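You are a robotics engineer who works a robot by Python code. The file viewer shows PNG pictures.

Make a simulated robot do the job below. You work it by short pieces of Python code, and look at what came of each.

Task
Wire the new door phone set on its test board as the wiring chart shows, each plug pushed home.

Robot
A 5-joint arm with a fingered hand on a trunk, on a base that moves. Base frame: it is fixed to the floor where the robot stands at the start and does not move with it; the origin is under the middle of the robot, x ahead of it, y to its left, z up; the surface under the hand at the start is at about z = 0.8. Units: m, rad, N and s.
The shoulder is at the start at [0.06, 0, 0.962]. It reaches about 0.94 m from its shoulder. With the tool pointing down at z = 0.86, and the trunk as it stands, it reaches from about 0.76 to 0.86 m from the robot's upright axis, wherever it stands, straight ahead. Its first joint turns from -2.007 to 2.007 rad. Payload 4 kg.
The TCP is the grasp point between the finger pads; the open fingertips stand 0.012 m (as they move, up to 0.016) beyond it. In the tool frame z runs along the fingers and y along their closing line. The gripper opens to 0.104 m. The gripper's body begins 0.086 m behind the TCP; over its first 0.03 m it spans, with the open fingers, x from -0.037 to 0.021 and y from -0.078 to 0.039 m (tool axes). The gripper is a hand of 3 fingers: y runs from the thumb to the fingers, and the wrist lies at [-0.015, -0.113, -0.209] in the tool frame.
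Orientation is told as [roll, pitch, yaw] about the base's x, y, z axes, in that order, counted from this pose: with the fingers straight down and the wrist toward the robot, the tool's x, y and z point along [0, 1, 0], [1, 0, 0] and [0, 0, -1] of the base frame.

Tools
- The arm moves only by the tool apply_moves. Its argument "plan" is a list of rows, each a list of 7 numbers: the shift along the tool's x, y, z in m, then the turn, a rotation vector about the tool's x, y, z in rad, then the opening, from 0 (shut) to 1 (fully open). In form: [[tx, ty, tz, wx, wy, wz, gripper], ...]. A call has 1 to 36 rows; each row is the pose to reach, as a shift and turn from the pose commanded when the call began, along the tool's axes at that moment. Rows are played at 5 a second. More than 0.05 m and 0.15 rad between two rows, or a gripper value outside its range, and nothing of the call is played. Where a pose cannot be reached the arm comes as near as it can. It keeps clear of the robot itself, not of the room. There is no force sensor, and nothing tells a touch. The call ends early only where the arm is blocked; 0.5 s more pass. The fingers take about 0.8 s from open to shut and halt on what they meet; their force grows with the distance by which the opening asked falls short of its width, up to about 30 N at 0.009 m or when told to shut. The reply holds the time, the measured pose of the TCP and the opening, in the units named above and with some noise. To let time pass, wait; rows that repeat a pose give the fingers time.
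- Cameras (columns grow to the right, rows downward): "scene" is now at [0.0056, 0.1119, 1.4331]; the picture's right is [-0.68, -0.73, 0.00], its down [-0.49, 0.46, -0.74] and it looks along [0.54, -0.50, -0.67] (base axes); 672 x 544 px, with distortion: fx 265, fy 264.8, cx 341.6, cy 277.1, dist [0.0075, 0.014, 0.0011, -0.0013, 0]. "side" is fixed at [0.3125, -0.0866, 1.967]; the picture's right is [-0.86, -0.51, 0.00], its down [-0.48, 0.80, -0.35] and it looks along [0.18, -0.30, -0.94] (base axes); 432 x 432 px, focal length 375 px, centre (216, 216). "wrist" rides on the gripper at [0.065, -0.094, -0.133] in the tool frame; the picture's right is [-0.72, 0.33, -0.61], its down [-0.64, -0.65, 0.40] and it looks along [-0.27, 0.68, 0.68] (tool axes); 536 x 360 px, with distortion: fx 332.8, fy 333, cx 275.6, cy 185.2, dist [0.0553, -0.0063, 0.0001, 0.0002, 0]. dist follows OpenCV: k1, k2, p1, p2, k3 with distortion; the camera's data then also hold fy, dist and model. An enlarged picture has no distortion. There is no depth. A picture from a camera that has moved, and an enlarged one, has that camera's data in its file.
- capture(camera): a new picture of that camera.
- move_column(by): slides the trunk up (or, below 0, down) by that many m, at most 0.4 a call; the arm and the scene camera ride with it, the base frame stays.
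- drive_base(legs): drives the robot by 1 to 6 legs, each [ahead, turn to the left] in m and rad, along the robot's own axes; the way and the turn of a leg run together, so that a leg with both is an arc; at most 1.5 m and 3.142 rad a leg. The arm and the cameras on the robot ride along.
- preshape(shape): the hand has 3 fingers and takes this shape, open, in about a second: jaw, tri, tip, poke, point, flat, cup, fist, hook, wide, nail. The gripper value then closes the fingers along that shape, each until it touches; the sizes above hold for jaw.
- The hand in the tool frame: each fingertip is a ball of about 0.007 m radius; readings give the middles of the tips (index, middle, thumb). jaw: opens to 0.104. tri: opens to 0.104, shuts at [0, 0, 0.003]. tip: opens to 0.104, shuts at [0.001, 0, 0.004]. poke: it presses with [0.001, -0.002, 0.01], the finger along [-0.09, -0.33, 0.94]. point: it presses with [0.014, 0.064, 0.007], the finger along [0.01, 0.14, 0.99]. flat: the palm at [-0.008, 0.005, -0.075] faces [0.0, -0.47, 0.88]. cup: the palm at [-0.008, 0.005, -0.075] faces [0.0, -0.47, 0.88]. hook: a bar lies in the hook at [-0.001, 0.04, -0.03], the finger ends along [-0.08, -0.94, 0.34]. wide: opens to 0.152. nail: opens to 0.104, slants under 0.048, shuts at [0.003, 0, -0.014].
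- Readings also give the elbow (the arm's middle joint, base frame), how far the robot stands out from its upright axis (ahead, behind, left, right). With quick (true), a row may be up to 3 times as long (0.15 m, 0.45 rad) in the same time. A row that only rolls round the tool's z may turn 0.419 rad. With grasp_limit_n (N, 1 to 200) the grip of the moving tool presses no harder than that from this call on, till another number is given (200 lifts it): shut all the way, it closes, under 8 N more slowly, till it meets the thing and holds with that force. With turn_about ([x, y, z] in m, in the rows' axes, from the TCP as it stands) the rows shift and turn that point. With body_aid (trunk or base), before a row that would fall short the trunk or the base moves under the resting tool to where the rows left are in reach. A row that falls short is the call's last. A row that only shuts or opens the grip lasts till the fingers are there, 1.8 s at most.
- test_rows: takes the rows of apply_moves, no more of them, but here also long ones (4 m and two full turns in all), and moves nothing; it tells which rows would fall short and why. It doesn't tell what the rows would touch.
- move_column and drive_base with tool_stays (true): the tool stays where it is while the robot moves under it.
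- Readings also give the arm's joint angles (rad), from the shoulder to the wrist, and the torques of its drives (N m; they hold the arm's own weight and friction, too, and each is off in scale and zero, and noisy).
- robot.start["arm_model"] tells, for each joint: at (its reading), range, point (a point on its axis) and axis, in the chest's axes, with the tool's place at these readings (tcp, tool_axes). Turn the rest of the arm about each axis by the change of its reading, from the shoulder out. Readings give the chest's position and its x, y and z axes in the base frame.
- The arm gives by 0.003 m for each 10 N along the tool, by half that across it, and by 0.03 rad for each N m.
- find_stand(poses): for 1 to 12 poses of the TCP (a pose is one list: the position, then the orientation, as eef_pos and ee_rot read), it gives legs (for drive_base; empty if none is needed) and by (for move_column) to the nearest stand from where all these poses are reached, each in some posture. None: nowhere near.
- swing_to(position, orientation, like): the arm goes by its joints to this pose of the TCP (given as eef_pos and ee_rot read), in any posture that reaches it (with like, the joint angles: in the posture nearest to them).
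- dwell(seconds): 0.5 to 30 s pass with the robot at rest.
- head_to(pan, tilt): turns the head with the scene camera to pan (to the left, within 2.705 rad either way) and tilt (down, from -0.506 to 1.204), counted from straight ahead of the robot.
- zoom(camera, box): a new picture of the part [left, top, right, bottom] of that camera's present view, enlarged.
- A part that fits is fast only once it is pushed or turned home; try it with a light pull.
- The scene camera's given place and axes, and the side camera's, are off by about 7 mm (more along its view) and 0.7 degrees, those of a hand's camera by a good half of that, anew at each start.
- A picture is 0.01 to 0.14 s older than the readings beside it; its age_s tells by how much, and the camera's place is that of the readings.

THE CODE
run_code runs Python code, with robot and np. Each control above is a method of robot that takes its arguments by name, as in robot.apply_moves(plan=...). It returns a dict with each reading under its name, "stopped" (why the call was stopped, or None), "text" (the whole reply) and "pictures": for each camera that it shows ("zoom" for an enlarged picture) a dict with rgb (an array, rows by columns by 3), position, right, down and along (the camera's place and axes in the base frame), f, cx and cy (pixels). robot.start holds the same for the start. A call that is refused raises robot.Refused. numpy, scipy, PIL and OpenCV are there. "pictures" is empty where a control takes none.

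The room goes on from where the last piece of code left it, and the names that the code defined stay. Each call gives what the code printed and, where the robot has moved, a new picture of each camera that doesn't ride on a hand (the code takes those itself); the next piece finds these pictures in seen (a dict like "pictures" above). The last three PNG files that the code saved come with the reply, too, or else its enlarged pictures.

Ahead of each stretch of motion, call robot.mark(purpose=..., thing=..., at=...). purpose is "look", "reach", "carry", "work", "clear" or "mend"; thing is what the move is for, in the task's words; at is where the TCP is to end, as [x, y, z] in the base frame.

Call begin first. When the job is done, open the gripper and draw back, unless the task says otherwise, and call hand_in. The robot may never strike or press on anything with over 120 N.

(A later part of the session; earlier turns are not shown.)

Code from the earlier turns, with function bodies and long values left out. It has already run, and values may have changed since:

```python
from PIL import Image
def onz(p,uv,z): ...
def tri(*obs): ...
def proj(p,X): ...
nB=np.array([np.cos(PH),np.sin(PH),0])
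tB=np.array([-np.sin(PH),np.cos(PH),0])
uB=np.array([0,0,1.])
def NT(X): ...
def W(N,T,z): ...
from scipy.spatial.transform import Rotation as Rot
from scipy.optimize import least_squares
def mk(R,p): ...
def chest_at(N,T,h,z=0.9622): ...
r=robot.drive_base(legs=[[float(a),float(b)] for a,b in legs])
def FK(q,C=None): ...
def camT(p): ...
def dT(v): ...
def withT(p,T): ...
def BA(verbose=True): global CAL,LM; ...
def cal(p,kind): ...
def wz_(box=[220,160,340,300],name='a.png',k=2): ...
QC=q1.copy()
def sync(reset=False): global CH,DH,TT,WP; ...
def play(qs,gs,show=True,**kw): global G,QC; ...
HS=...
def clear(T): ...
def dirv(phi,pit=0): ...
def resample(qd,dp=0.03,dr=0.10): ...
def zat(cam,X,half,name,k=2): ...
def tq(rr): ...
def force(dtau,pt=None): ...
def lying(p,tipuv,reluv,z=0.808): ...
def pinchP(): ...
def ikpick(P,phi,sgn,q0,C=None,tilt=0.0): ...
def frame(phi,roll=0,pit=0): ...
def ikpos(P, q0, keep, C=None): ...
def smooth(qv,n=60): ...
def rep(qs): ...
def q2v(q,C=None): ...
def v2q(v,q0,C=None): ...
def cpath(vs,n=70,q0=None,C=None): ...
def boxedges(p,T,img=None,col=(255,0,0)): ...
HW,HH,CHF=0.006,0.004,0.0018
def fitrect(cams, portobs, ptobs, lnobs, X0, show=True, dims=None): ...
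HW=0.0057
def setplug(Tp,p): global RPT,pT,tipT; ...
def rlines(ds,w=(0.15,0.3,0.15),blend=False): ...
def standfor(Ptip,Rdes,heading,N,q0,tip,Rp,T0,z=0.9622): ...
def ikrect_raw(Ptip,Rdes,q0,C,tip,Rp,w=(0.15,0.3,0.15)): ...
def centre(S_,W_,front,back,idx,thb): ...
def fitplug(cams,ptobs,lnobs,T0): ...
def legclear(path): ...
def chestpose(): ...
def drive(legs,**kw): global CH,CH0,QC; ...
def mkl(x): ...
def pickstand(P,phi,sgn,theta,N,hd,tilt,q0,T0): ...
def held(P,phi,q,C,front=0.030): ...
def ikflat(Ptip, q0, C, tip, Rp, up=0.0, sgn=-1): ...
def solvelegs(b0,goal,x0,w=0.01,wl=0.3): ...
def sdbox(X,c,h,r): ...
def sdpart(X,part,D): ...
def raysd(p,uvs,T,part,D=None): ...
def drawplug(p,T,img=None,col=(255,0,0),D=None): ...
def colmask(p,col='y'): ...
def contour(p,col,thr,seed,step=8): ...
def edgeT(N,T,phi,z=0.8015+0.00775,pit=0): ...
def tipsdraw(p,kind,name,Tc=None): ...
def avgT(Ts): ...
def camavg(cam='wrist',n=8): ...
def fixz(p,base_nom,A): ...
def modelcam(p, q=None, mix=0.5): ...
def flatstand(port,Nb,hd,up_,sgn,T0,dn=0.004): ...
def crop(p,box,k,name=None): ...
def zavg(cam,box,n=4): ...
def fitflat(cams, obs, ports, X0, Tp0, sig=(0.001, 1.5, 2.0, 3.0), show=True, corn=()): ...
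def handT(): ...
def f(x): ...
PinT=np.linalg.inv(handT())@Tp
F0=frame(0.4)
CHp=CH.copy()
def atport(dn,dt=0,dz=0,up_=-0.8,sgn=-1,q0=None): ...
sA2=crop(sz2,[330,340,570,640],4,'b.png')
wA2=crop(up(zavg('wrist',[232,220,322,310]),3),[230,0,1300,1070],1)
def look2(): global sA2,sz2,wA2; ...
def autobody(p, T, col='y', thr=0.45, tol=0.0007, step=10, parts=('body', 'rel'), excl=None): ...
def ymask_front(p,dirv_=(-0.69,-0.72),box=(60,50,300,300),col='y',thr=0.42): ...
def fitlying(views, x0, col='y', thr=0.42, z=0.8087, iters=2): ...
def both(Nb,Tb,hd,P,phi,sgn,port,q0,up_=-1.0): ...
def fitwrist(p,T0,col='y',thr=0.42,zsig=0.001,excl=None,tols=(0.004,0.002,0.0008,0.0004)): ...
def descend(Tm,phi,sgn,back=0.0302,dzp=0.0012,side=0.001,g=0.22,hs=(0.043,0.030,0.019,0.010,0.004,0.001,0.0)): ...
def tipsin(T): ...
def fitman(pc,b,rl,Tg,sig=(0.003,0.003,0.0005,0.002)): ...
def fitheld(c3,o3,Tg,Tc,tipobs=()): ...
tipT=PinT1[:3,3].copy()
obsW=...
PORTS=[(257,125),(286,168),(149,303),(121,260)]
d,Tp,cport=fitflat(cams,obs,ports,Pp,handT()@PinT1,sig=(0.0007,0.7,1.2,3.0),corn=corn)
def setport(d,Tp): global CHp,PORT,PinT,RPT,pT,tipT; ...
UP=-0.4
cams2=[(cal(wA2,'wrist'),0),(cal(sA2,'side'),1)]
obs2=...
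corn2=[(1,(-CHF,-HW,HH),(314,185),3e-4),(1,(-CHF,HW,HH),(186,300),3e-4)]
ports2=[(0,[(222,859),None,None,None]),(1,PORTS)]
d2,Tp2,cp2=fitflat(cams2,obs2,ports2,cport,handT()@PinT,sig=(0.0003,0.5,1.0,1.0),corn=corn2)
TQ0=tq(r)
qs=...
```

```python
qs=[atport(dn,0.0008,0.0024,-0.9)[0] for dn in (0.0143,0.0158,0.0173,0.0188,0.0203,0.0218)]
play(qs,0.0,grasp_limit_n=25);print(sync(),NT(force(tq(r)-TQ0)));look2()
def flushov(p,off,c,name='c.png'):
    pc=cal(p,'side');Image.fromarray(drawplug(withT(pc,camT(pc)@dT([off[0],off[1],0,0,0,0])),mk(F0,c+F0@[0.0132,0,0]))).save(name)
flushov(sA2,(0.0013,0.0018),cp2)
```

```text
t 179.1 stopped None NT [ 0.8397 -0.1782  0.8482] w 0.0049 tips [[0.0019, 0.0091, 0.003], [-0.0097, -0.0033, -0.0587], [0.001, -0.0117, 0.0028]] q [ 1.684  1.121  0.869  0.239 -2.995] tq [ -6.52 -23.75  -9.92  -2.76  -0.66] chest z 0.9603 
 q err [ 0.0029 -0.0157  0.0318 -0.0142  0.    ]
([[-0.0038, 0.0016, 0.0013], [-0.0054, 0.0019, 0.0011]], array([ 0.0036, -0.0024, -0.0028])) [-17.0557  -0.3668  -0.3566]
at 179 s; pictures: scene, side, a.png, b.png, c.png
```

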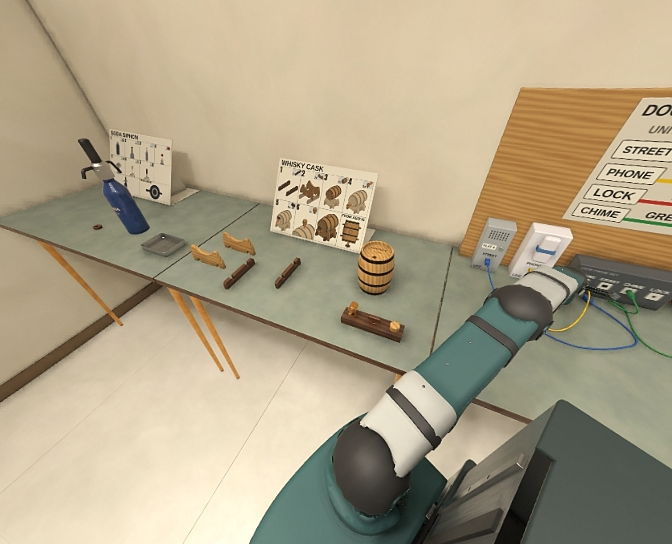

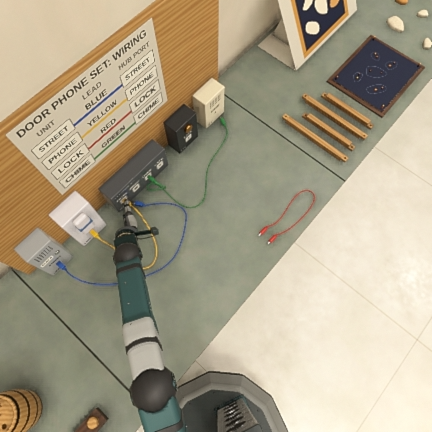

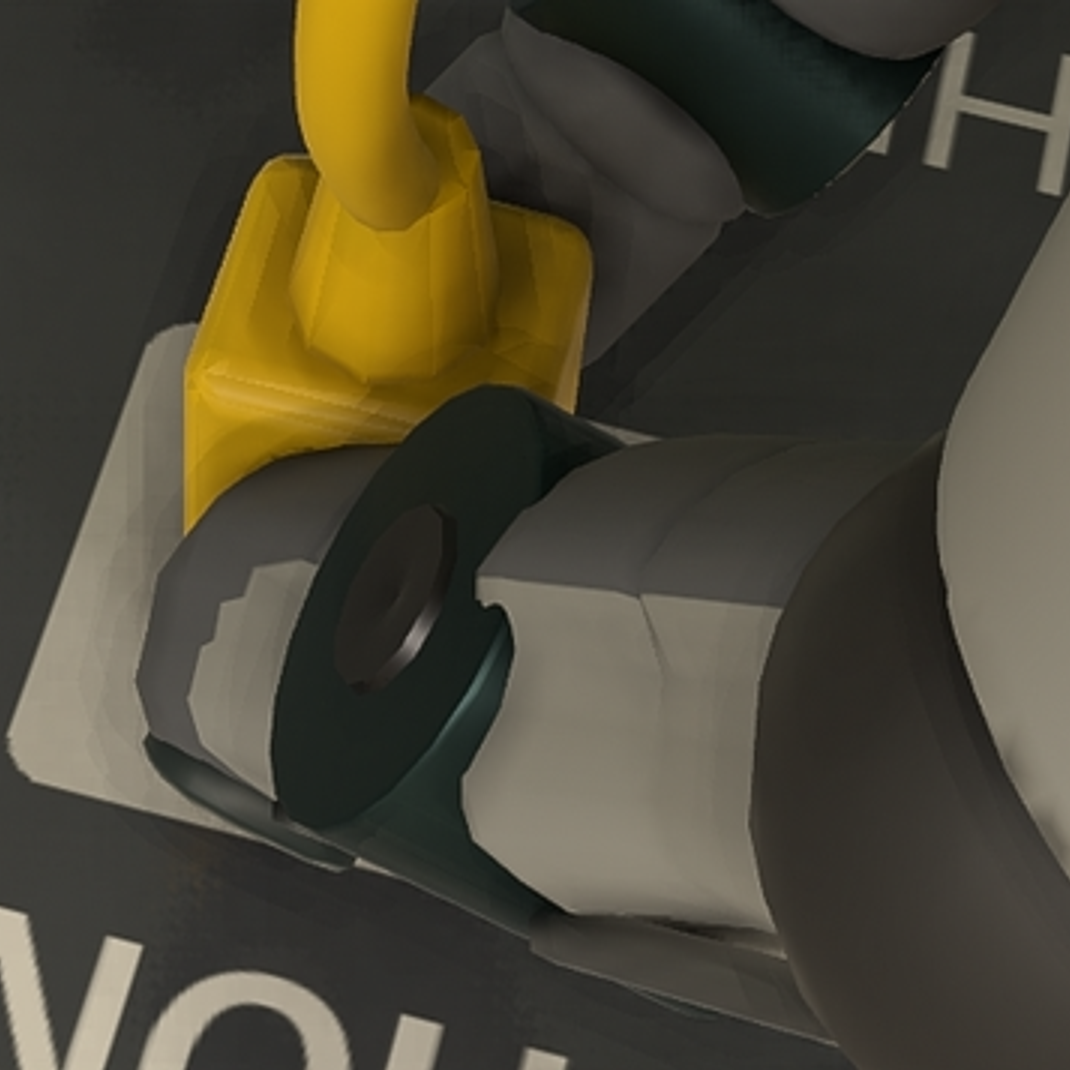

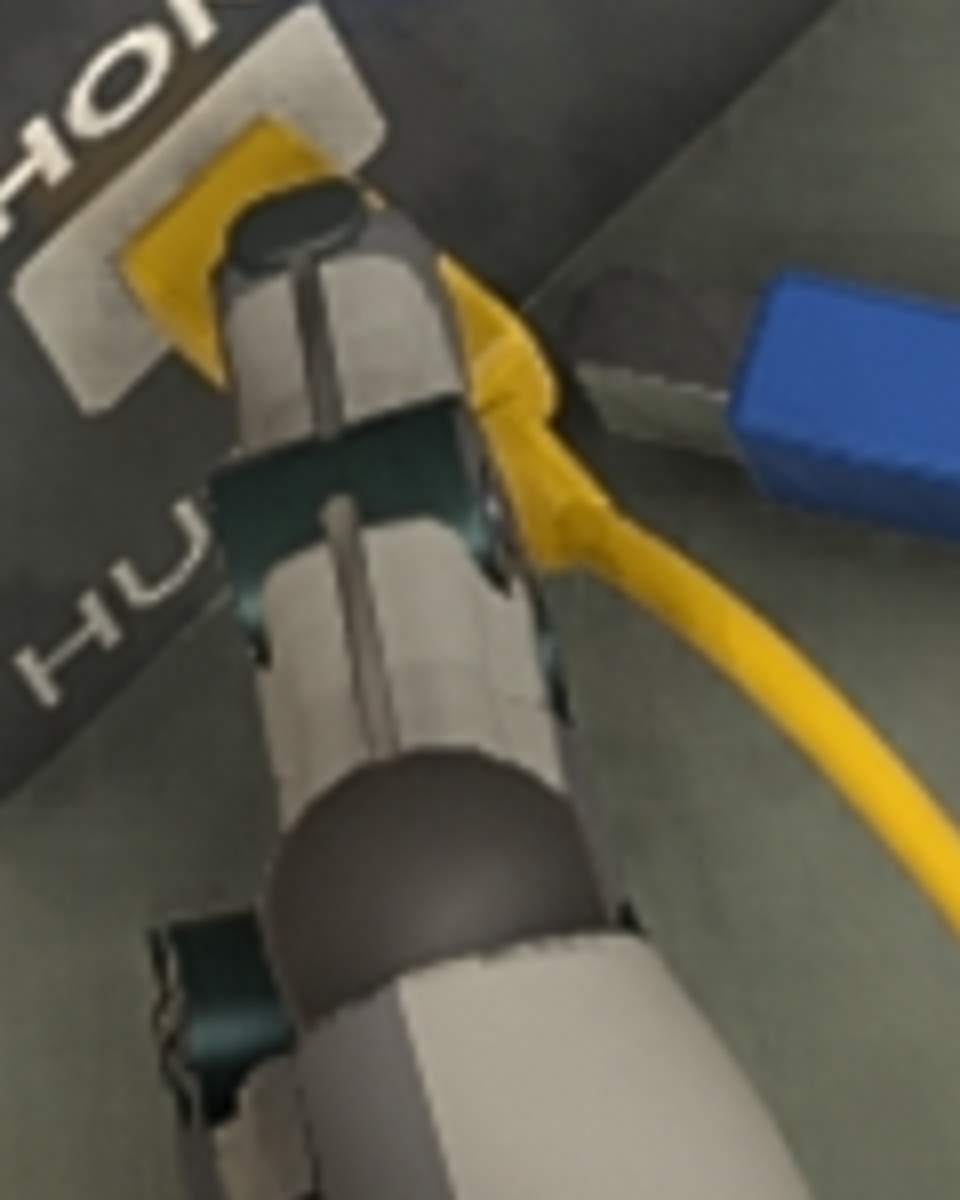

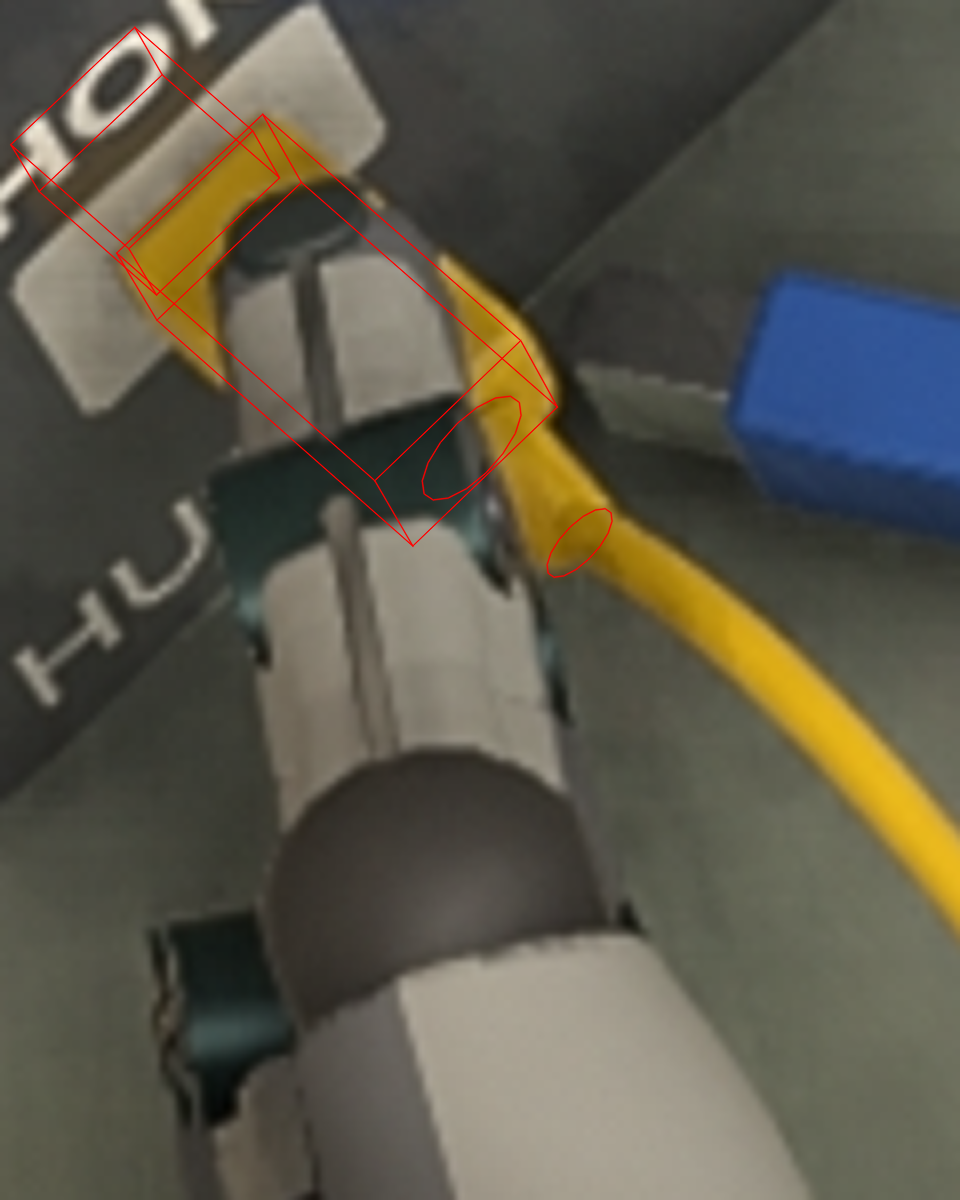

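```python
e0=ymask_front(sA2,box=(90,80,330,330))
mv=lambda:(ymask_front(sA2,box=(90,80,330,330))-e0)*1.25/sA2['f']*1000/0.9
play([atport(dn,0.0008,0.0024,-0.9)[0] for dn in (0.0227,0.0235)],0.0,grasp_limit_n=28);print(NT(force(tq(r)-TQ0)));look2();print('moved',mv())
qs=[atport(dn,0.0006,0.0022,-0.9)[0] for dn in (0.020,0.0165,0.014,0.0125,0.0115)]
play(qs,0.0,grasp_limit_n=6);print(sync(),NT(force(tq(r)-TQ0)));look2();print('moved',mv())
sb=zat('side',W(0.81,-0.22,0.809),36,'c.png')
```

```text
t 179.7 stopped None NT [ 0.8399 -0.1784  0.8481] w 0.0043 tips [[0.0013, 0.0087, 0.0038], [-0.0097, -0.0033, -0.0587], [0.001, -0.0117, 0.0028]] q [ 1.684  1.122  0.866  0.243 -2.993] tq [ -8.52 -23.39 -11.27  -2.94  -0.79] chest z 0.9603 
 q err [ 0.0038 -0.0218  0.0426 -0.0169  0.002 ]
[-22.295   -0.8223   0.2072]
moved 0.1033917203345909
t 181.2 stopped None NT [ 0.837  -0.1796  0.8499] w 0.0048 tips [[0.001, 0.01, 0.0049], [-0.0097, -0.0033, -0.0587], [-0.0006, -0.013, 0.0028]] q [ 1.688  1.103  0.901  0.223 -2.998] tq [  1.52 -21.43  -6.19  -0.6   -0.24] chest z 0.9619 
 q err [ 0.0008  0.0054 -0.0131  0.0075 -0.003 ]
([[0.0042, -0.0004, 0.0025], [0.0018, -0.0008, 0.003]], array([-0.0004, -0.0008,  0.0036])) [ 1.9395  2.2252 -0.0888]
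moved 0.1808574376341671
at 181 s; pictures: scene, side, a.png, b.png, c.png
```

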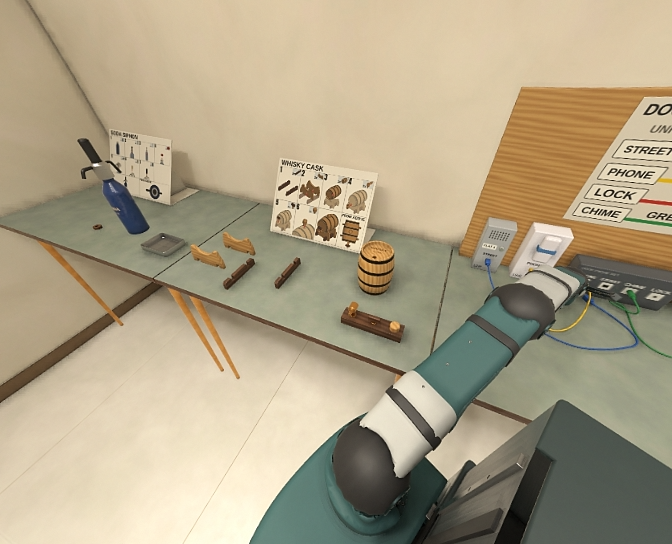

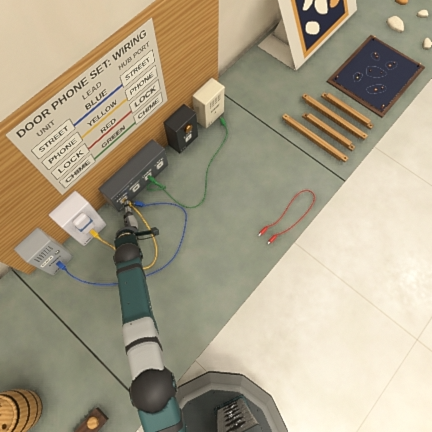

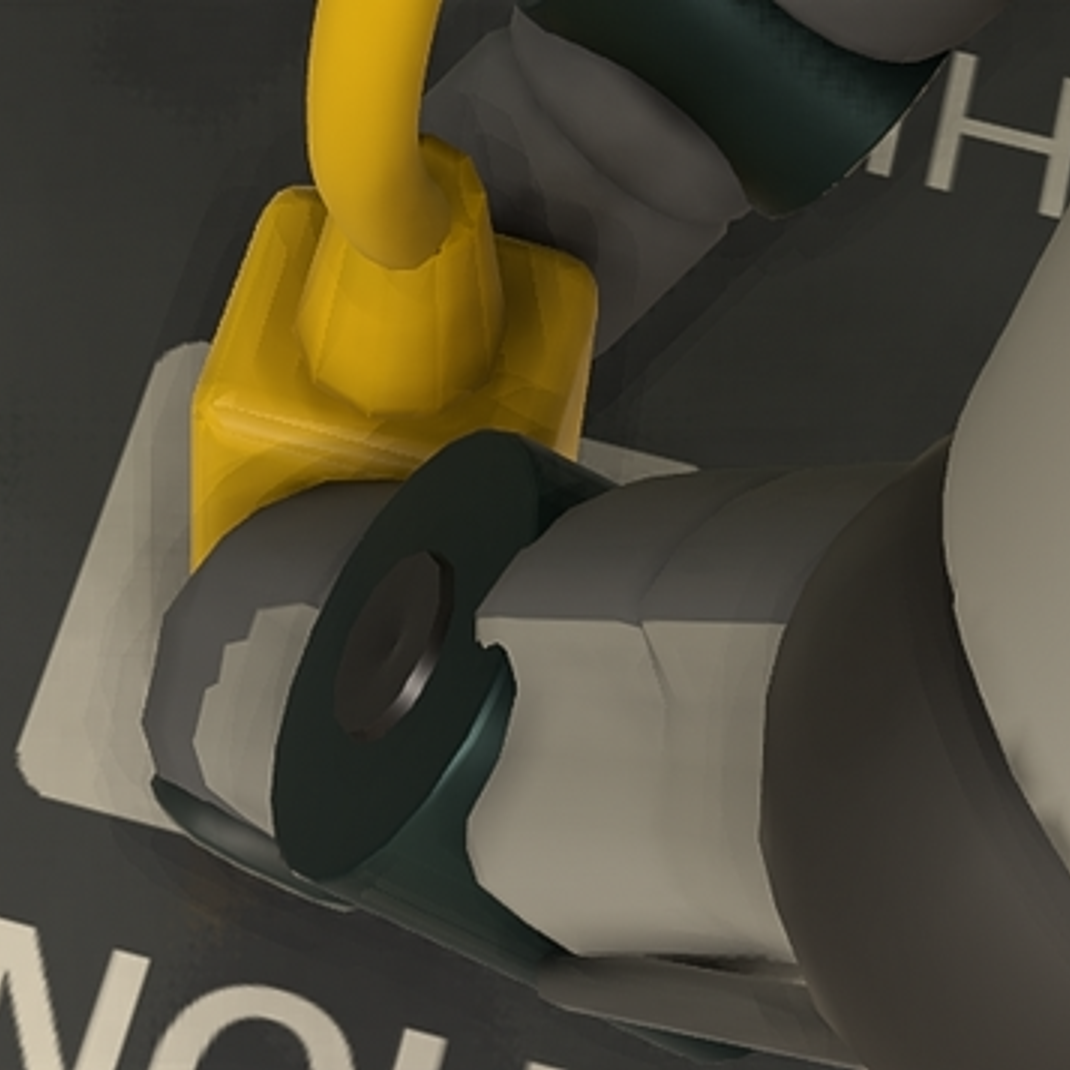

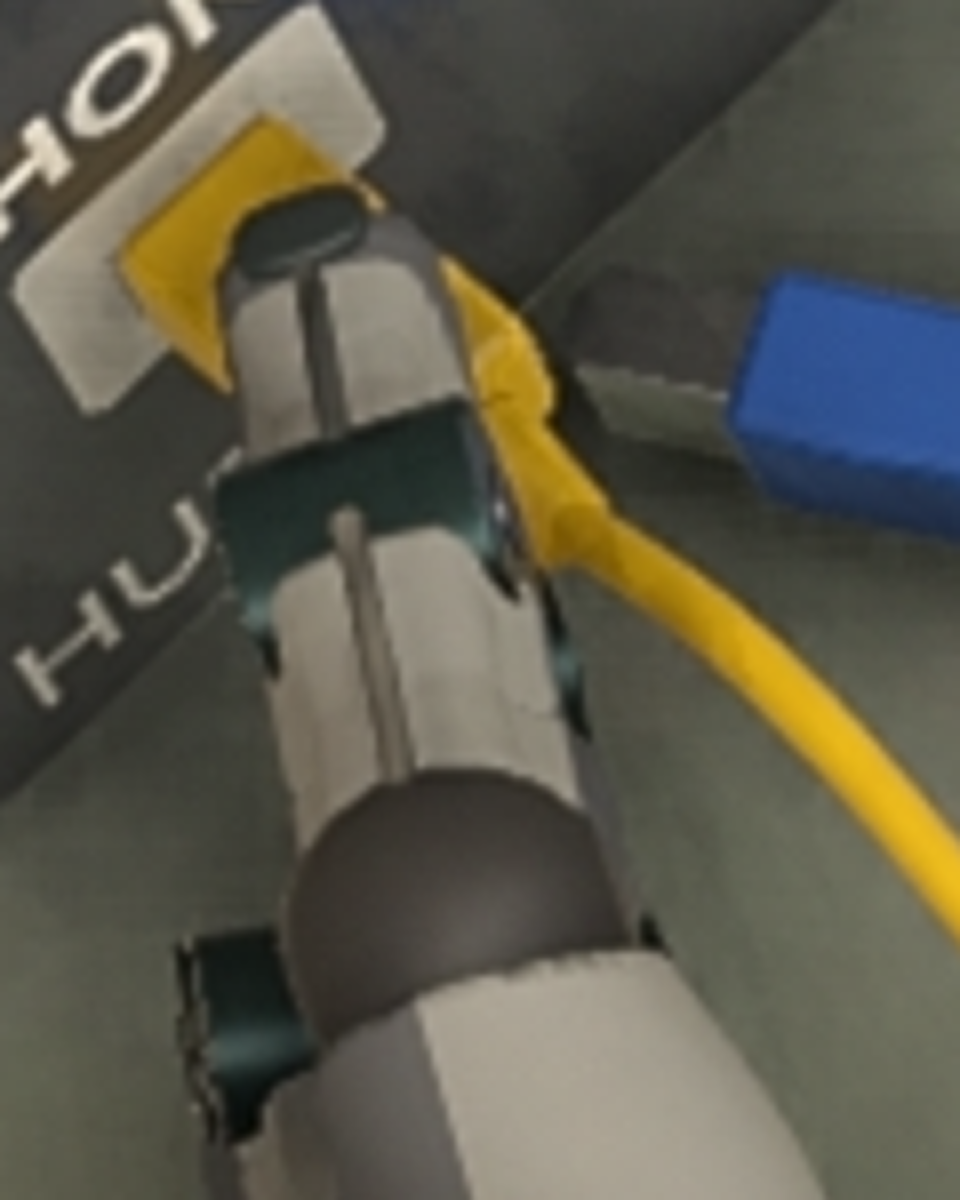

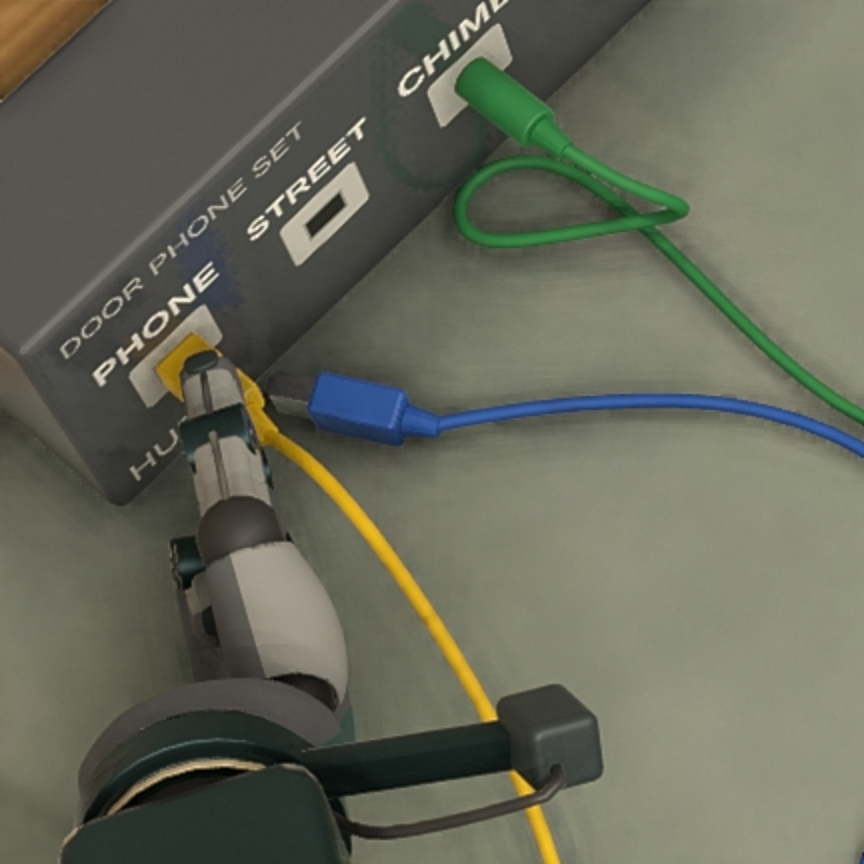

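```python
sv=cal(sb,'side');a,ph=lying(sv,(270,392),(439,426),0.8087)
print(colmask(sv,'b')[400,360],colmask(sv,'b')[430,360],colmask(sv,'b')[480,400],colmask(sv,'b')[385,290])
TB,cs=fitlying([sv],[a[0],a[1],ph/1000],col='b',thr=0.2);Image.fromarray(drawplug(cs[0],TB)).save('a.png')
v=NT(TB[:3,0]);phB=np.degrees(np.arctan2(v[1],v[0]));PB=TB[:3,3]-dirv(phB)*0.0302+uB*0.001;print(NT(PB))
for th in (46,50,54):
  for tilt in (0,-3):
    TILT=np.radians(tilt)
    Tb,qp,t_,e,C=pickstand(PB,phB,1,th,0.10,70,TILT,np.array([1.3,0.9,1.3,0.0,1.3]),-0.1)
    tip,Rp=held(PB,phB,qp,C);Rp=Rp@Rot.from_rotvec([-np.pi/2,0,0]).as_matrix();tip=tip+[0,-0.0025,0]
    print('th',th,'tilt',tilt,'pick T',round(Tb,3),qp.round(2),clear(FK(qp,C)))
    for upd_ in (-0.3,):
        Pt=LM['hS'].copy();Pt[2]=0.852;Pt=Pt+0.004*nB
        def f(x): return [ikflat(Pt,np.array([0.8,1.1,0.9,0.2]),chest_at(0.09,x[0],78),tip,Rp,upd_,1)[1][2]]
        s=least_squares(f,[-0.7],diff_step=1e-3);C2=chest_at(0.09,s.x[0],78);q,err,e=ikflat(Pt,np.array([0.8,1.1,0.9,0.2]),C2,tip,Rp,upd_,1)
        print('    up',upd_,'T',s.x.round(3),q.round(2),err.round(1),round(e,4),clear(FK(q,C2))[:2],'leg',round(legclear(np.array([[0.09,s.x[0]]])),3))
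```

```text
tip [ 0.8516 -0.1986  0.8087] rel [ 0.8093 -0.2228  0.8087] phi 29.8 len 0.0487
0.4782608695652174 0.3391304347826087 -0.06666666666666667 -0.042735042735042736
tip [ 0.8523 -0.1998] phi 27.7 off [] rms 0.57 [52]
[ 0.8256 -0.2138  0.8097]
th 46 tilt 0 pick T -0.075 [ 1.55  0.78  1.61 -0.22  1.04] (np.float64(0.0001), 1, np.float64(0.0194), 0)
    up -0.3 T [-0.905] [0.66 1.57 0.21 0.12 3.  ] [  6.3 -18.   -0. ] 0.0185 (np.float64(-0.0251), 5) leg 0.04
th 46 tilt -3 pick T -0.057 [ 1.57  0.79  1.6  -0.27  1.  ] (np.float64(-0.0006), 1, np.float64(0.0194), 0)
    up -0.3 T [-0.896] [0.66 1.57 0.21 0.12 3.  ] [  9.2 -17.9  -0. ] 0.0134 (np.float64(-0.0256), 5) leg 0.037
th 50 tilt 0 pick T -0.099 [ 1.52  0.77  1.67 -0.33  1.1 ] (np.float64(0.0001), 1, np.float64(0.0194), 0)
    up -0.3 T [-0.803] [0.74 1.2  0.74 0.28 3.  ] [-5.3 -4.1  0. ] 0.0 (np.float64(0.0038), 5) leg 0.025
th 50 tilt -3 pick T -0.083 [ 1.54  0.78  1.66 -0.37  1.06] (np.float64(-0.0006), 1, np.float64(0.0195), 0)
    up -0.3 T [-0.802] [0.75 1.19 0.75 0.28 3.  ] [-2.3 -4.1  0. ] 0.0 (np.float64(0.0038), 5) leg 0.025
th 54 tilt 0 pick T -0.12 [ 1.49  0.77  1.71 -0.42  1.16] (np.float64(0.0001), 1, np.float64(0.0195), 0)
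    up -0.3 T [-0.731] [0.81 1.03 1.07 0.12 3.  ] [-5.6 -3.7  0. ] 0.0 (np.float64(0.004), 5) leg 0.028
th 54 tilt -3 pick T -0.105 [ 1.51  0.78  1.71 -0.47  1.12] (np.float64(-0.0006), 1, np.float64(0.0195), 0)
    up -0.3 T [-0.73] [0.82 1.03 1.07 0.12 3.  ] [-2.6 -3.7  0. ] 0.0 (np.float64(0.004), 5) leg 0.027
at 181 s; pictures: a.png
```

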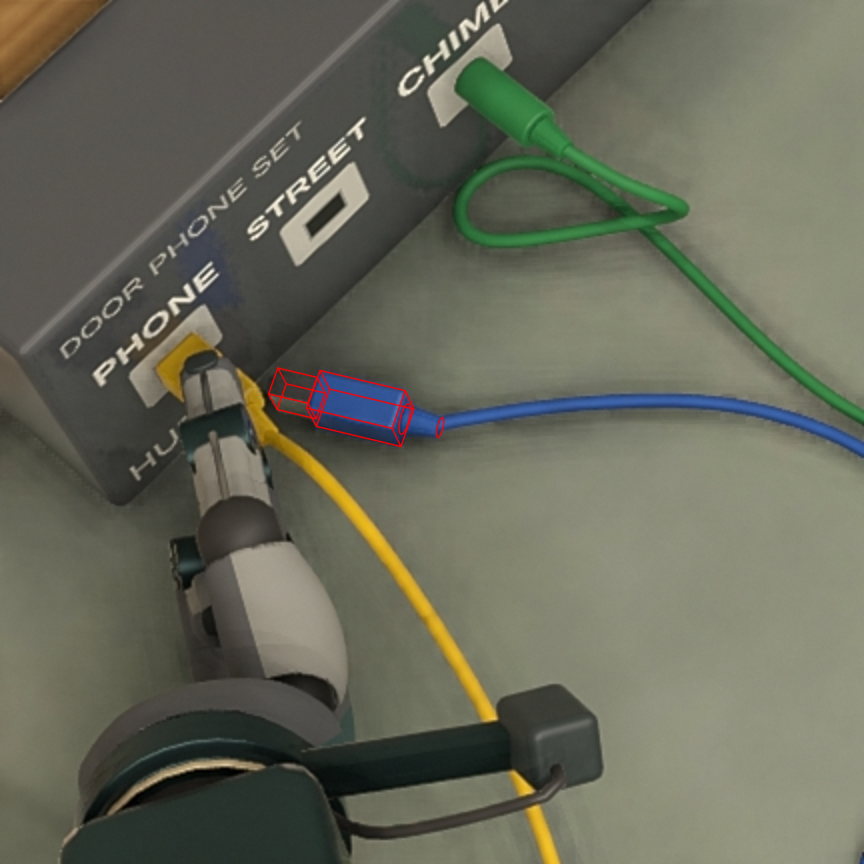

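```python
TILT=np.radians(-3.3)
HB=60
Tb,qpB,t_,e,CB=pickstand(PB,phB,1,50.5,0.09,HB,TILT,np.array([1.3,0.9,1.3,0.0,1.3]),-0.1);print(Tb,qpB)
L,path=solvelegs(chestpose(),np.array([0.09,Tb,np.radians(HB)]),[[-0.05,0.55],[-0.2,0],[-0.06,-0.65]])
v0=q2v(QC);az=FK(QC)[:3,2].copy();az[2]=0;az/=np.linalg.norm(az)
v1=v0.copy();v1[:3]+=-az*0.045+uB*0.008
v2=v0.copy();v2[:3]+=-az*0.115+uB*0.05;v2[4]+=0.5;v2[3]+=0.06
v3=v0.copy();v3[:3]+=-az*0.20+uB*0.075;v3[4]+=1.3;v3[3]+=0.12
qd=cpath([v1,v2,v3]);qs=resample(qd,0.03,0.115);rep(qs);print(qs[-1])
tr=[FK(qs[-1],chest_at(b[0],b[1],np.degrees(b[2]))) for b in path[::3]]
print(np.array([NT(T[:3,3]) for T in tr]).round(2).tolist(),min(clear(T)[2] for T in tr),min(clear(T)[0] for T in tr))
```

```text
-0.07964799672003427 [ 1.3606  0.7835  1.6672 -0.3873  1.0629]
legs [[-0.048, 0.576], [-0.2, -0.029], [-0.058, -0.654]] end [ 0.09  -0.08   1.047] N range 0.071 0.102 legclear 0.034 head [60.  99.1]
14 rows; min table 0.009 min board 0.0262
[[0.821, -0.17, 0.851], [0.769, -0.132, 0.875], [0.737, -0.108, 0.902], [0.701, -0.082, 0.918], [0.678, -0.065, 0.925], [0.674, -0.062, 0.926]]
[ 1.633   0.4497  1.6713  0.2261 -1.695 ]
[[0.68, -0.04, 0.93], [0.71, 0.02, 0.93], [0.72, 0.08, 0.93], [0.73, 0.15, 0.93], [0.73, 0.22, 0.93], [0.73, 0.25, 0.93], [0.74, 0.2, 0.93], [0.74, 0.16, 0.93], [0.75, 0.12, 0.93], [0.75, 0.07, 0.93], [0.76, 0.01, 0.93], [0.76, -0.09, 0.93], [0.75, -0.18, 0.93], [0.72, -0.28, 0.93], [0.68, -0.37, 0.93]] 0.0639 0.1074
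at 181 s; pictures: none, as the robot has not moved
```

```python
robot.mark(purpose='clear',thing='yellow plug in hub PHONE',at=FK(qs[-1])[:3,3].tolist())
play([QC]+qs,0.24,grasp_limit_n=10)
robot.mark(purpose='mend',thing='fallen blue plug',at=PB.tolist())
drive(L)
sb=zat('side',W(0.80,-0.21,0.809),36,'a.png');cb=zat('scene',W(0.80,-0.15,0.83),56,'b.png')
```

```text
t 185.2 stopped None NT [ 0.6753 -0.0624  0.9255] w 0.0251 tips [[0.0, 0.0202, 0.0039], [-0.0079, -0.0039, -0.046], [0.0003, -0.0212, 0.0029]] q [ 1.632  0.449  1.674  0.223 -1.695] tq [ -0.49 -14.06  -6.14  -0.66  -0.25] chest z 0.9619 
 q err [-0.001  -0.0007  0.0027 -0.0031 -0.    ]
t 190.4 stopped None NT [ 0.6542 -0.4253  0.9249] w 0.0251 tips [[0.0, 0.0202, 0.0039], [-0.0079, -0.0039, -0.046], [0.0003, -0.0212, 0.0029]] q [ 1.632  0.45   1.67   0.225 -1.696] tq [  0.34 -14.16  -6.12  -0.74  -0.29] chest z 0.9609 base [ 0.0928 -0.0791] 60.0 q-QC [-0.001   0.0003 -0.0013 -0.0011 -0.001 ]
([[0.0017, 0.0007, 0.0013], [0.0021, 0.001, 0.0007]], array([-0.0021,  0.0002,  0.0008]))
at 190 s; pictures: scene, side, a.png, b.png
```

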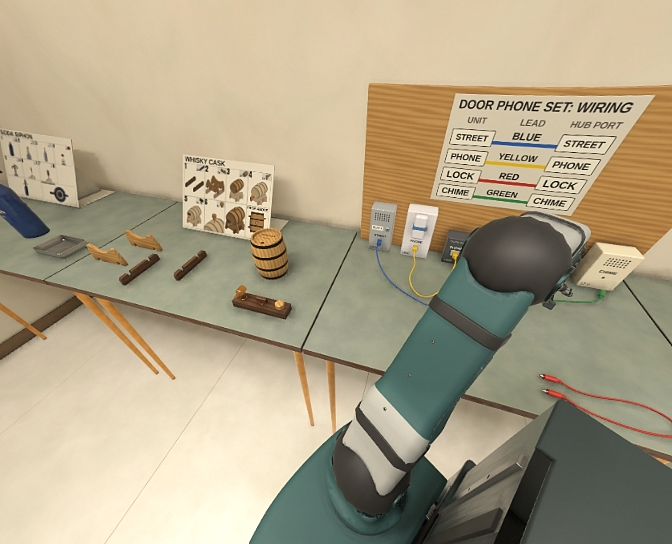

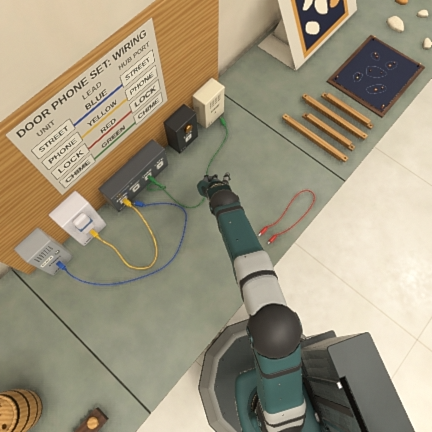

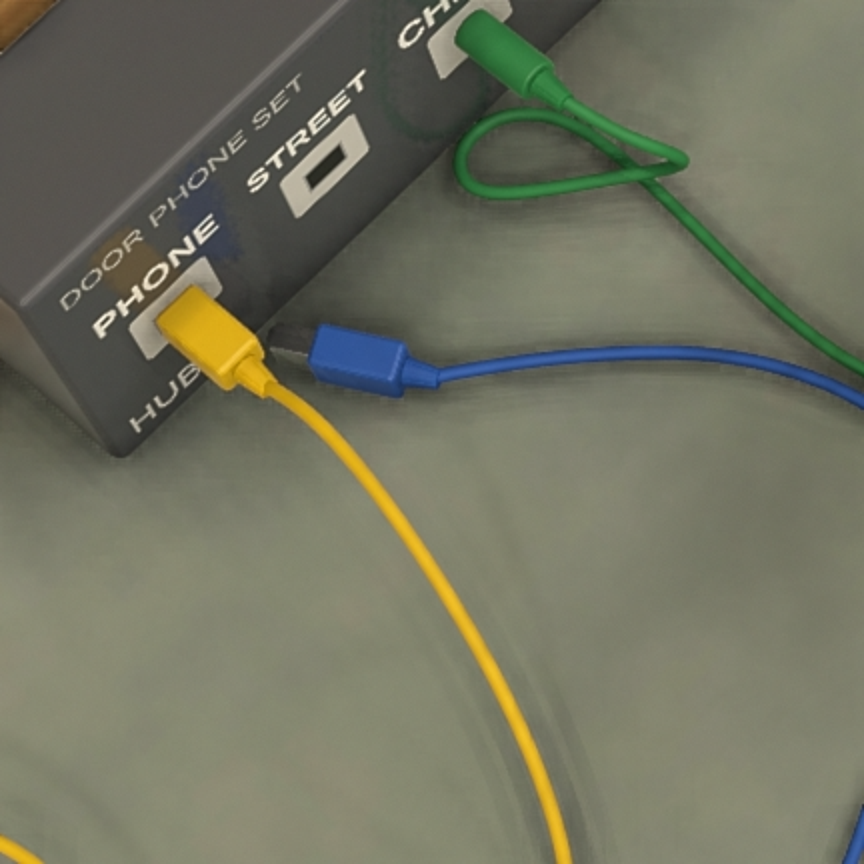

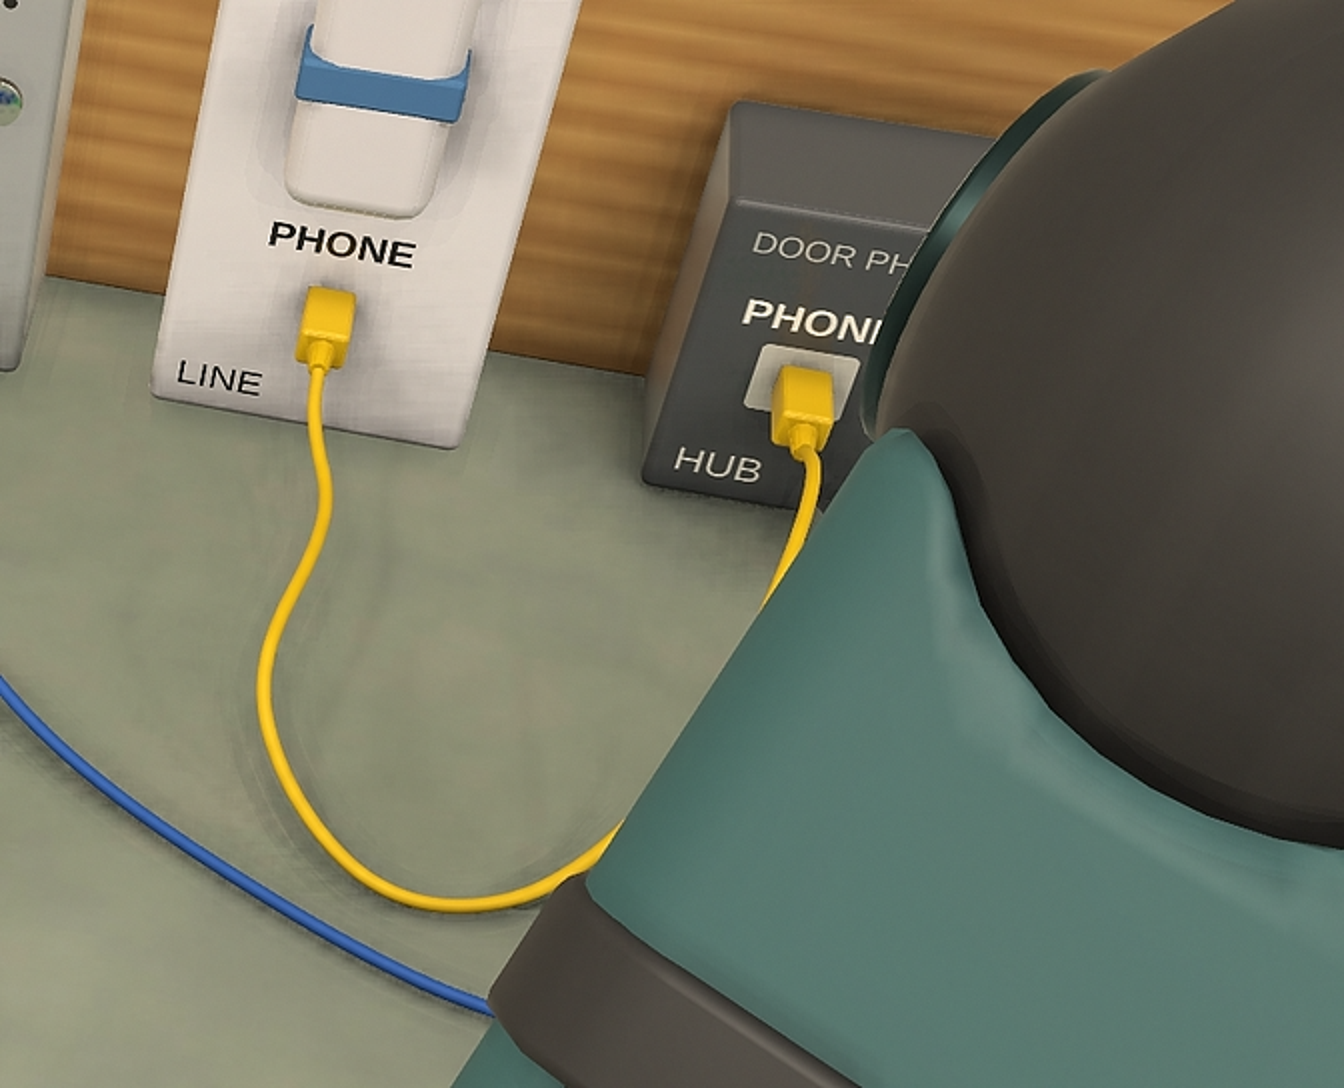

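```python
sv=cal(sb,'side');cv_=cal(cb,'scene')
X0,e=tri((sv,(272,389)),(cv_,(804,453)));print(NT(X0),e)
curve=np.array([(804,453),(814,470),(813,495),(803,530),(785,570),(768,605)],float);cd=np.concatenate([np.linspace(a,b,20) for a,b in zip(curve,curve[1:])])
off=proj(cv_,X0)-np.array([804,453]);LEAD=[X0]
for uv in [(300,410),(335,442),(375,492),(410,548),(450,610)]:
    zs=np.linspace(0.803,0.86,115);dd=[np.linalg.norm(cd-(proj(cv_,onz(sv,uv,z))-off),axis=1).min() for z in zs];k=np.argmin(dd);print(NT(onz(sv,uv,zs[k])),round(dd[k],1))
lead=np.array([onz(sv,uv,z) for uv,z in [((180,315),0.852),((230,358),0.852),((272,389),0.852),((300,410),0.850),((335,442),0.845),((375,492),0.837),((410,548),0.828),((450,610),0.818),((500,700),0.808)]]);print(np.array([NT(x) for x in lead]).round(3))
def leadclear(T,g=0.008):
    H=HS.copy();H[[0,2,3],1]+=g;H[[1,8],1]-=g;H=np.r_[H,[[0.002,-0.022-g,-0.02,0.011]]]
    X=H[:,:3]@T[:3,:3].T+T[:3,3];ld=np.concatenate([np.linspace(a,b,6) for a,b in zip(lead,lead[1:])]);rad=np.r_[np.full(12,0.008),np.full(len(ld)-12,0.002)]
    D=np.linalg.norm(X[:,None]-ld[None],axis=2)-H[:,3:4]-rad[None];return round(D.min(),4),np.unravel_index(D.argmin(),D.shape)
qpB,th,e=ikpick(PB,phB,1,qpB,None,TILT);print(qpB,th,leadclear(FK(qpB)))
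tz=FK(qpB)[:3,2]
qpre,th,e=ikpick(PB-tz*0.030+uB*0.012-np.cross(uB,dirv(phB))*0.004,phB,1,qpB,None,TILT);print(NT(FK(qpre)[:3,3]),leadclear(FK(qpre)),clear(FK(qpre)))
v0=q2v(QC);v3=q2v(qpre);v2=v3.copy();v2[:3]+=-tz*0.035+uB*0.018-tB*0.012;v2[4]-=0.2
v1=0.5*(v0+v2);v1[2]=0.92
qd=cpath([v1,v2,v3]);qs=resample(qd,0.03,0.115);rep(qs);print([leadclear(FK(q))[0] for q in qs[-8:]])
```

```text
[ 0.8208 -0.1822  0.8551] [0.0009, 0.0009]
[ 0.8091 -0.1833  0.859 ] 0.4
[ 0.8042 -0.186   0.839 ] 0.2
[ 0.7778 -0.1804  0.8585] 0.1
[ 0.7609 -0.176   0.8555] 0.3
[ 0.7391 -0.1703  0.86  ] 2.2
[[ 0.856 -0.182  0.852]
 [ 0.837 -0.182  0.852]
 [ 0.822 -0.184  0.852]
 [ 0.813 -0.185  0.85 ]
 [ 0.802 -0.185  0.845]
 [ 0.787 -0.183  0.837]
 [ 0.772 -0.18   0.828]
 [ 0.755 -0.176  0.818]
 [ 0.73  -0.168  0.808]]
[ 1.3608  0.7785  1.6744 -0.3878  1.0608] 50.356229656044285 (np.float64(-0.0041), (np.int64(8), np.int64(31)))
[ 0.8037 -0.2285  0.8433] (np.float64(0.0138), (np.int64(1), np.int64(25))) (np.float64(0.0305), 1, np.float64(0.0385), 0)
24 rows; min table 0.0305 min board 0.0385
[[0.657, -0.421, 0.925], [0.671, -0.403, 0.925], [0.689, -0.378, 0.925], [0.709, -0.35, 0.924], [0.73, -0.321, 0.921], [0.747, -0.295, 0.912], [0.765, -0.269, 0.897], [0.789, -0.242, 0.87], [0.804, -0.228, 0.843]]
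[np.float64(0.1066), np.float64(0.0939), np.float64(0.0811), np.float64(0.0678), np.float64(0.0538), np.float64(0.0362), np.float64(0.0216), np.float64(0.0138)]
at 190 s; pictures: none, as the robot has not moved
```

```python
play(qs,0.22);print(sync())
uv=proj(cal(WP,'wrist'),(TB@[-0.025,0,0,1])[:3]);print(uv)
wy=wz_([int(uv[0]-75),int(uv[1]-50),int(uv[0]+75),int(uv[1]+50)],'b.png')
print(colmask(wy,'b')[357,536])
TBm,phB,TBc=fitwrist(wy,TB,col='b',thr=0.2)
```

```text
t 195.7 stopped None NT [ 0.8027 -0.2272  0.8442] w 0.0227 tips [[0.0001, 0.0181, 0.0048], [-0.0094, -0.0034, -0.0468], [-0.0006, -0.0192, 0.0033]] q [ 1.386  0.675  1.719 -0.293  1.012] tq [ -0.37 -16.81  -4.95  -0.93  -0.18] chest z 0.961 
 q err [-0.0005 -0.0023  0.0004  0.     -0.0031]
([[0.0016, 0.003, 0.0013], [0.0012, 0.0022, 0.0019]], array([-0.0016,  0.0014,  0.0011]))
[227.6859 280.7632]
0.48514851485148514
tip (model frame) [ 0.8508 -0.2004  0.8093] phi 27.5 rms 0.3 83
at 196 s; pictures: scene, side, b.png, a.png
```

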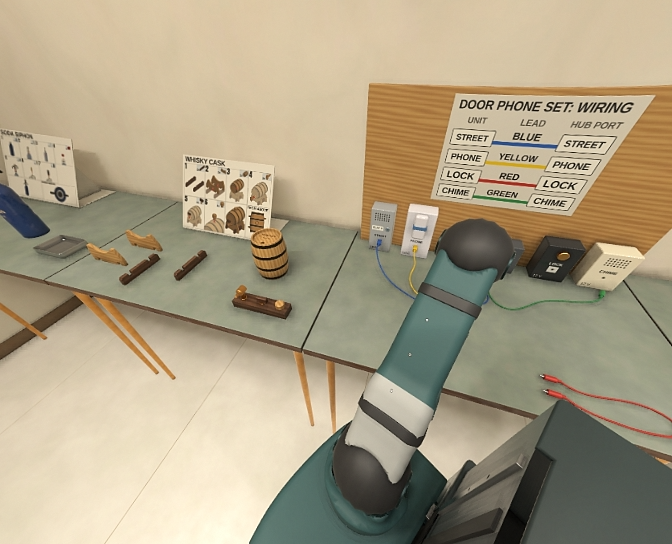

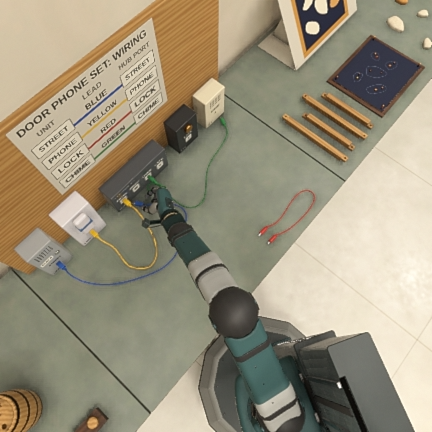

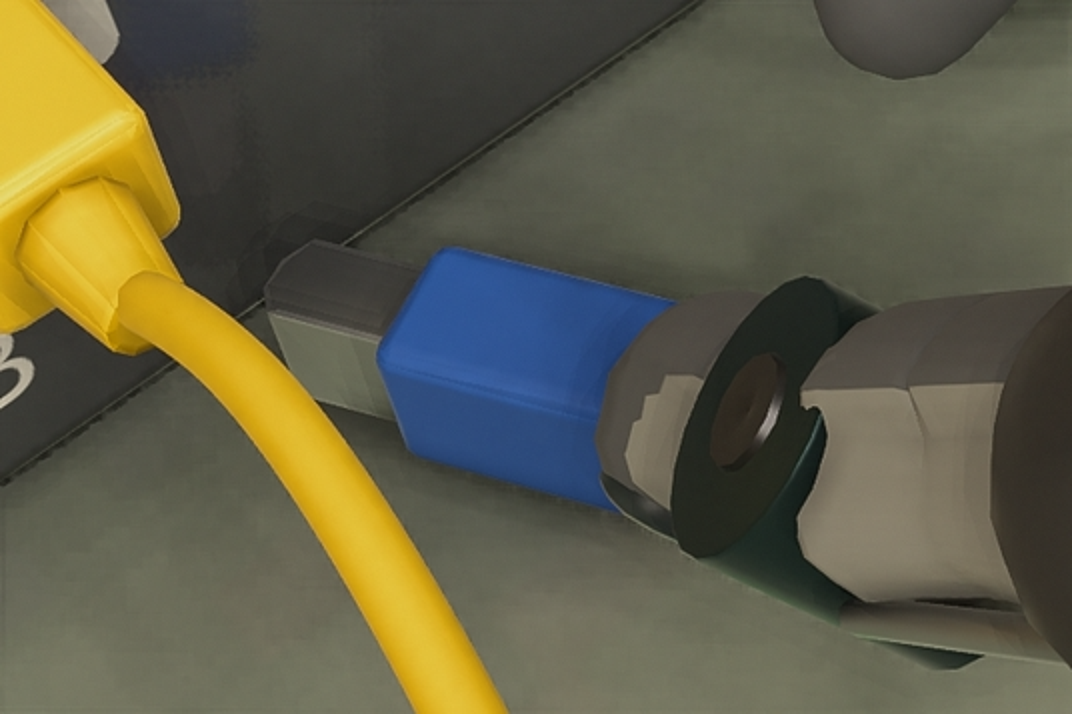

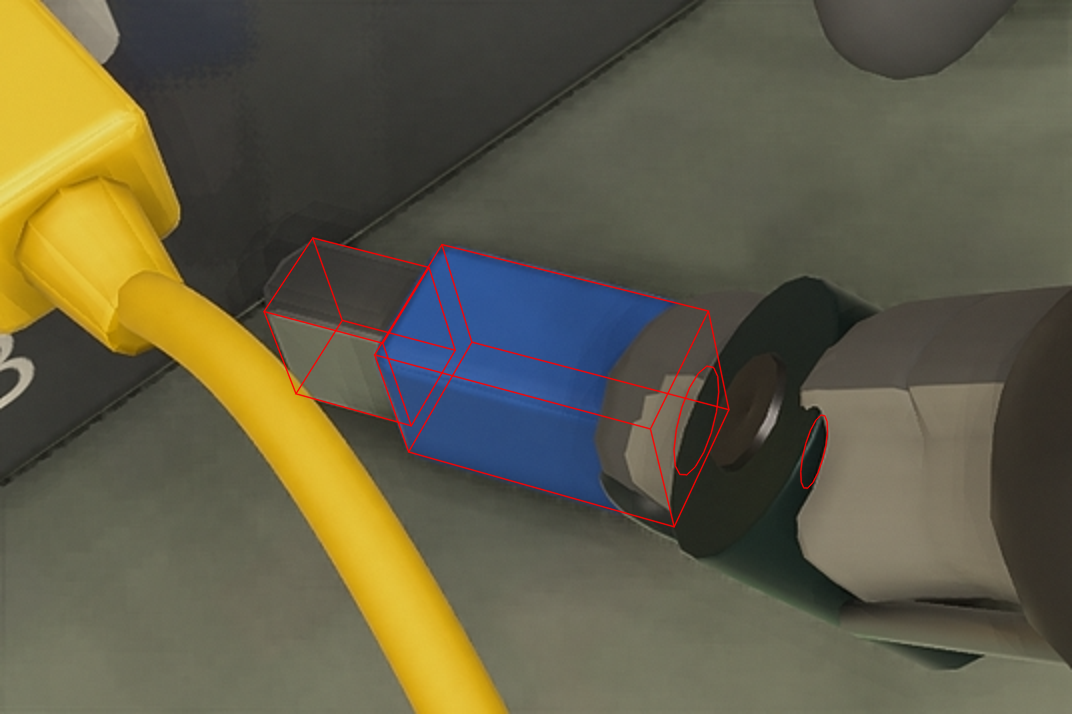

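```python
TILT=np.radians(-2.8);sl=np.cross(uB,dirv(phB))
PB=TBm[:3,3]-dirv(phB)*0.0295-sl*0.001;PB[2]=0.8090+0.0017
P0=pinchP();qs=[];q=QC
for a,h in ((0.25,0.25),(0.52,0.5),(0.76,0.72),(0.92,0.88),(1,0.97),(1,1)):
    P=P0+(PB-P0)*a;P[2]=P0[2]+(PB[2]-P0[2])*h;P+=sl*((PB-P)@sl)*min(1,a*2)
    q,th,e=ikpick(P,phB,1,q,None,TILT);qs.append(q)
print(q,th,clear(FK(q)),leadclear(FK(q)));t0=tq(r);play(qs,0.22);print(sync(),force(tq(r)-t0))
wy3=wz_([205,190,325,300],'c.png');sy3=zat('side',PB,36,'b.png')
Tg=TBm.copy();Tg[:3,3]+=handT()[:3,3]-FK(QC)[:3,3]
_,_,T1c=fitwrist(wy3,Tg,col='b',thr=0.2,tols=(0.0015,0.0008,0.0004));tipsin(T1c)
```

```text
[ 1.3634  0.7763  1.6689 -0.3708  1.0641] 50.08690629225869 (np.float64(0.0005), 1, np.float64(0.02), 0) (np.float64(-0.0025), (np.int64(8), np.int64(31)))
t 197.1 stopped None NT [ 0.8223 -0.2172  0.8124] w 0.023 tips [[0.0001, 0.0181, 0.0048], [-0.0094, -0.0034, -0.0468], [-0.0006, -0.0192, 0.0033]] q [ 1.363  0.777  1.667 -0.37   1.058] tq [ -0.82 -17.17  -4.47  -0.7   -0.31] chest z 0.9609 
 q err [-0.0004  0.0007 -0.0019  0.0008 -0.0061]
([[0.0021, 0.0032, 0.0004], [0.0017, 0.0008, 0.0007]], array([-0.0039,  0.0026,  0.0055])) [ 2.475  -1.2979 -0.8979]
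tip (model frame) [ 0.8519 -0.2003  0.8074] phi 27.6 rms 0.43 82
tip in plug frame mm (along, up, across) [-29.9   3.3  18.6]
tip in plug frame mm (along, up, across) [-31.6   1.8 -18.7]
at 197 s; pictures: scene, side, c.png, b.png, a.png
```

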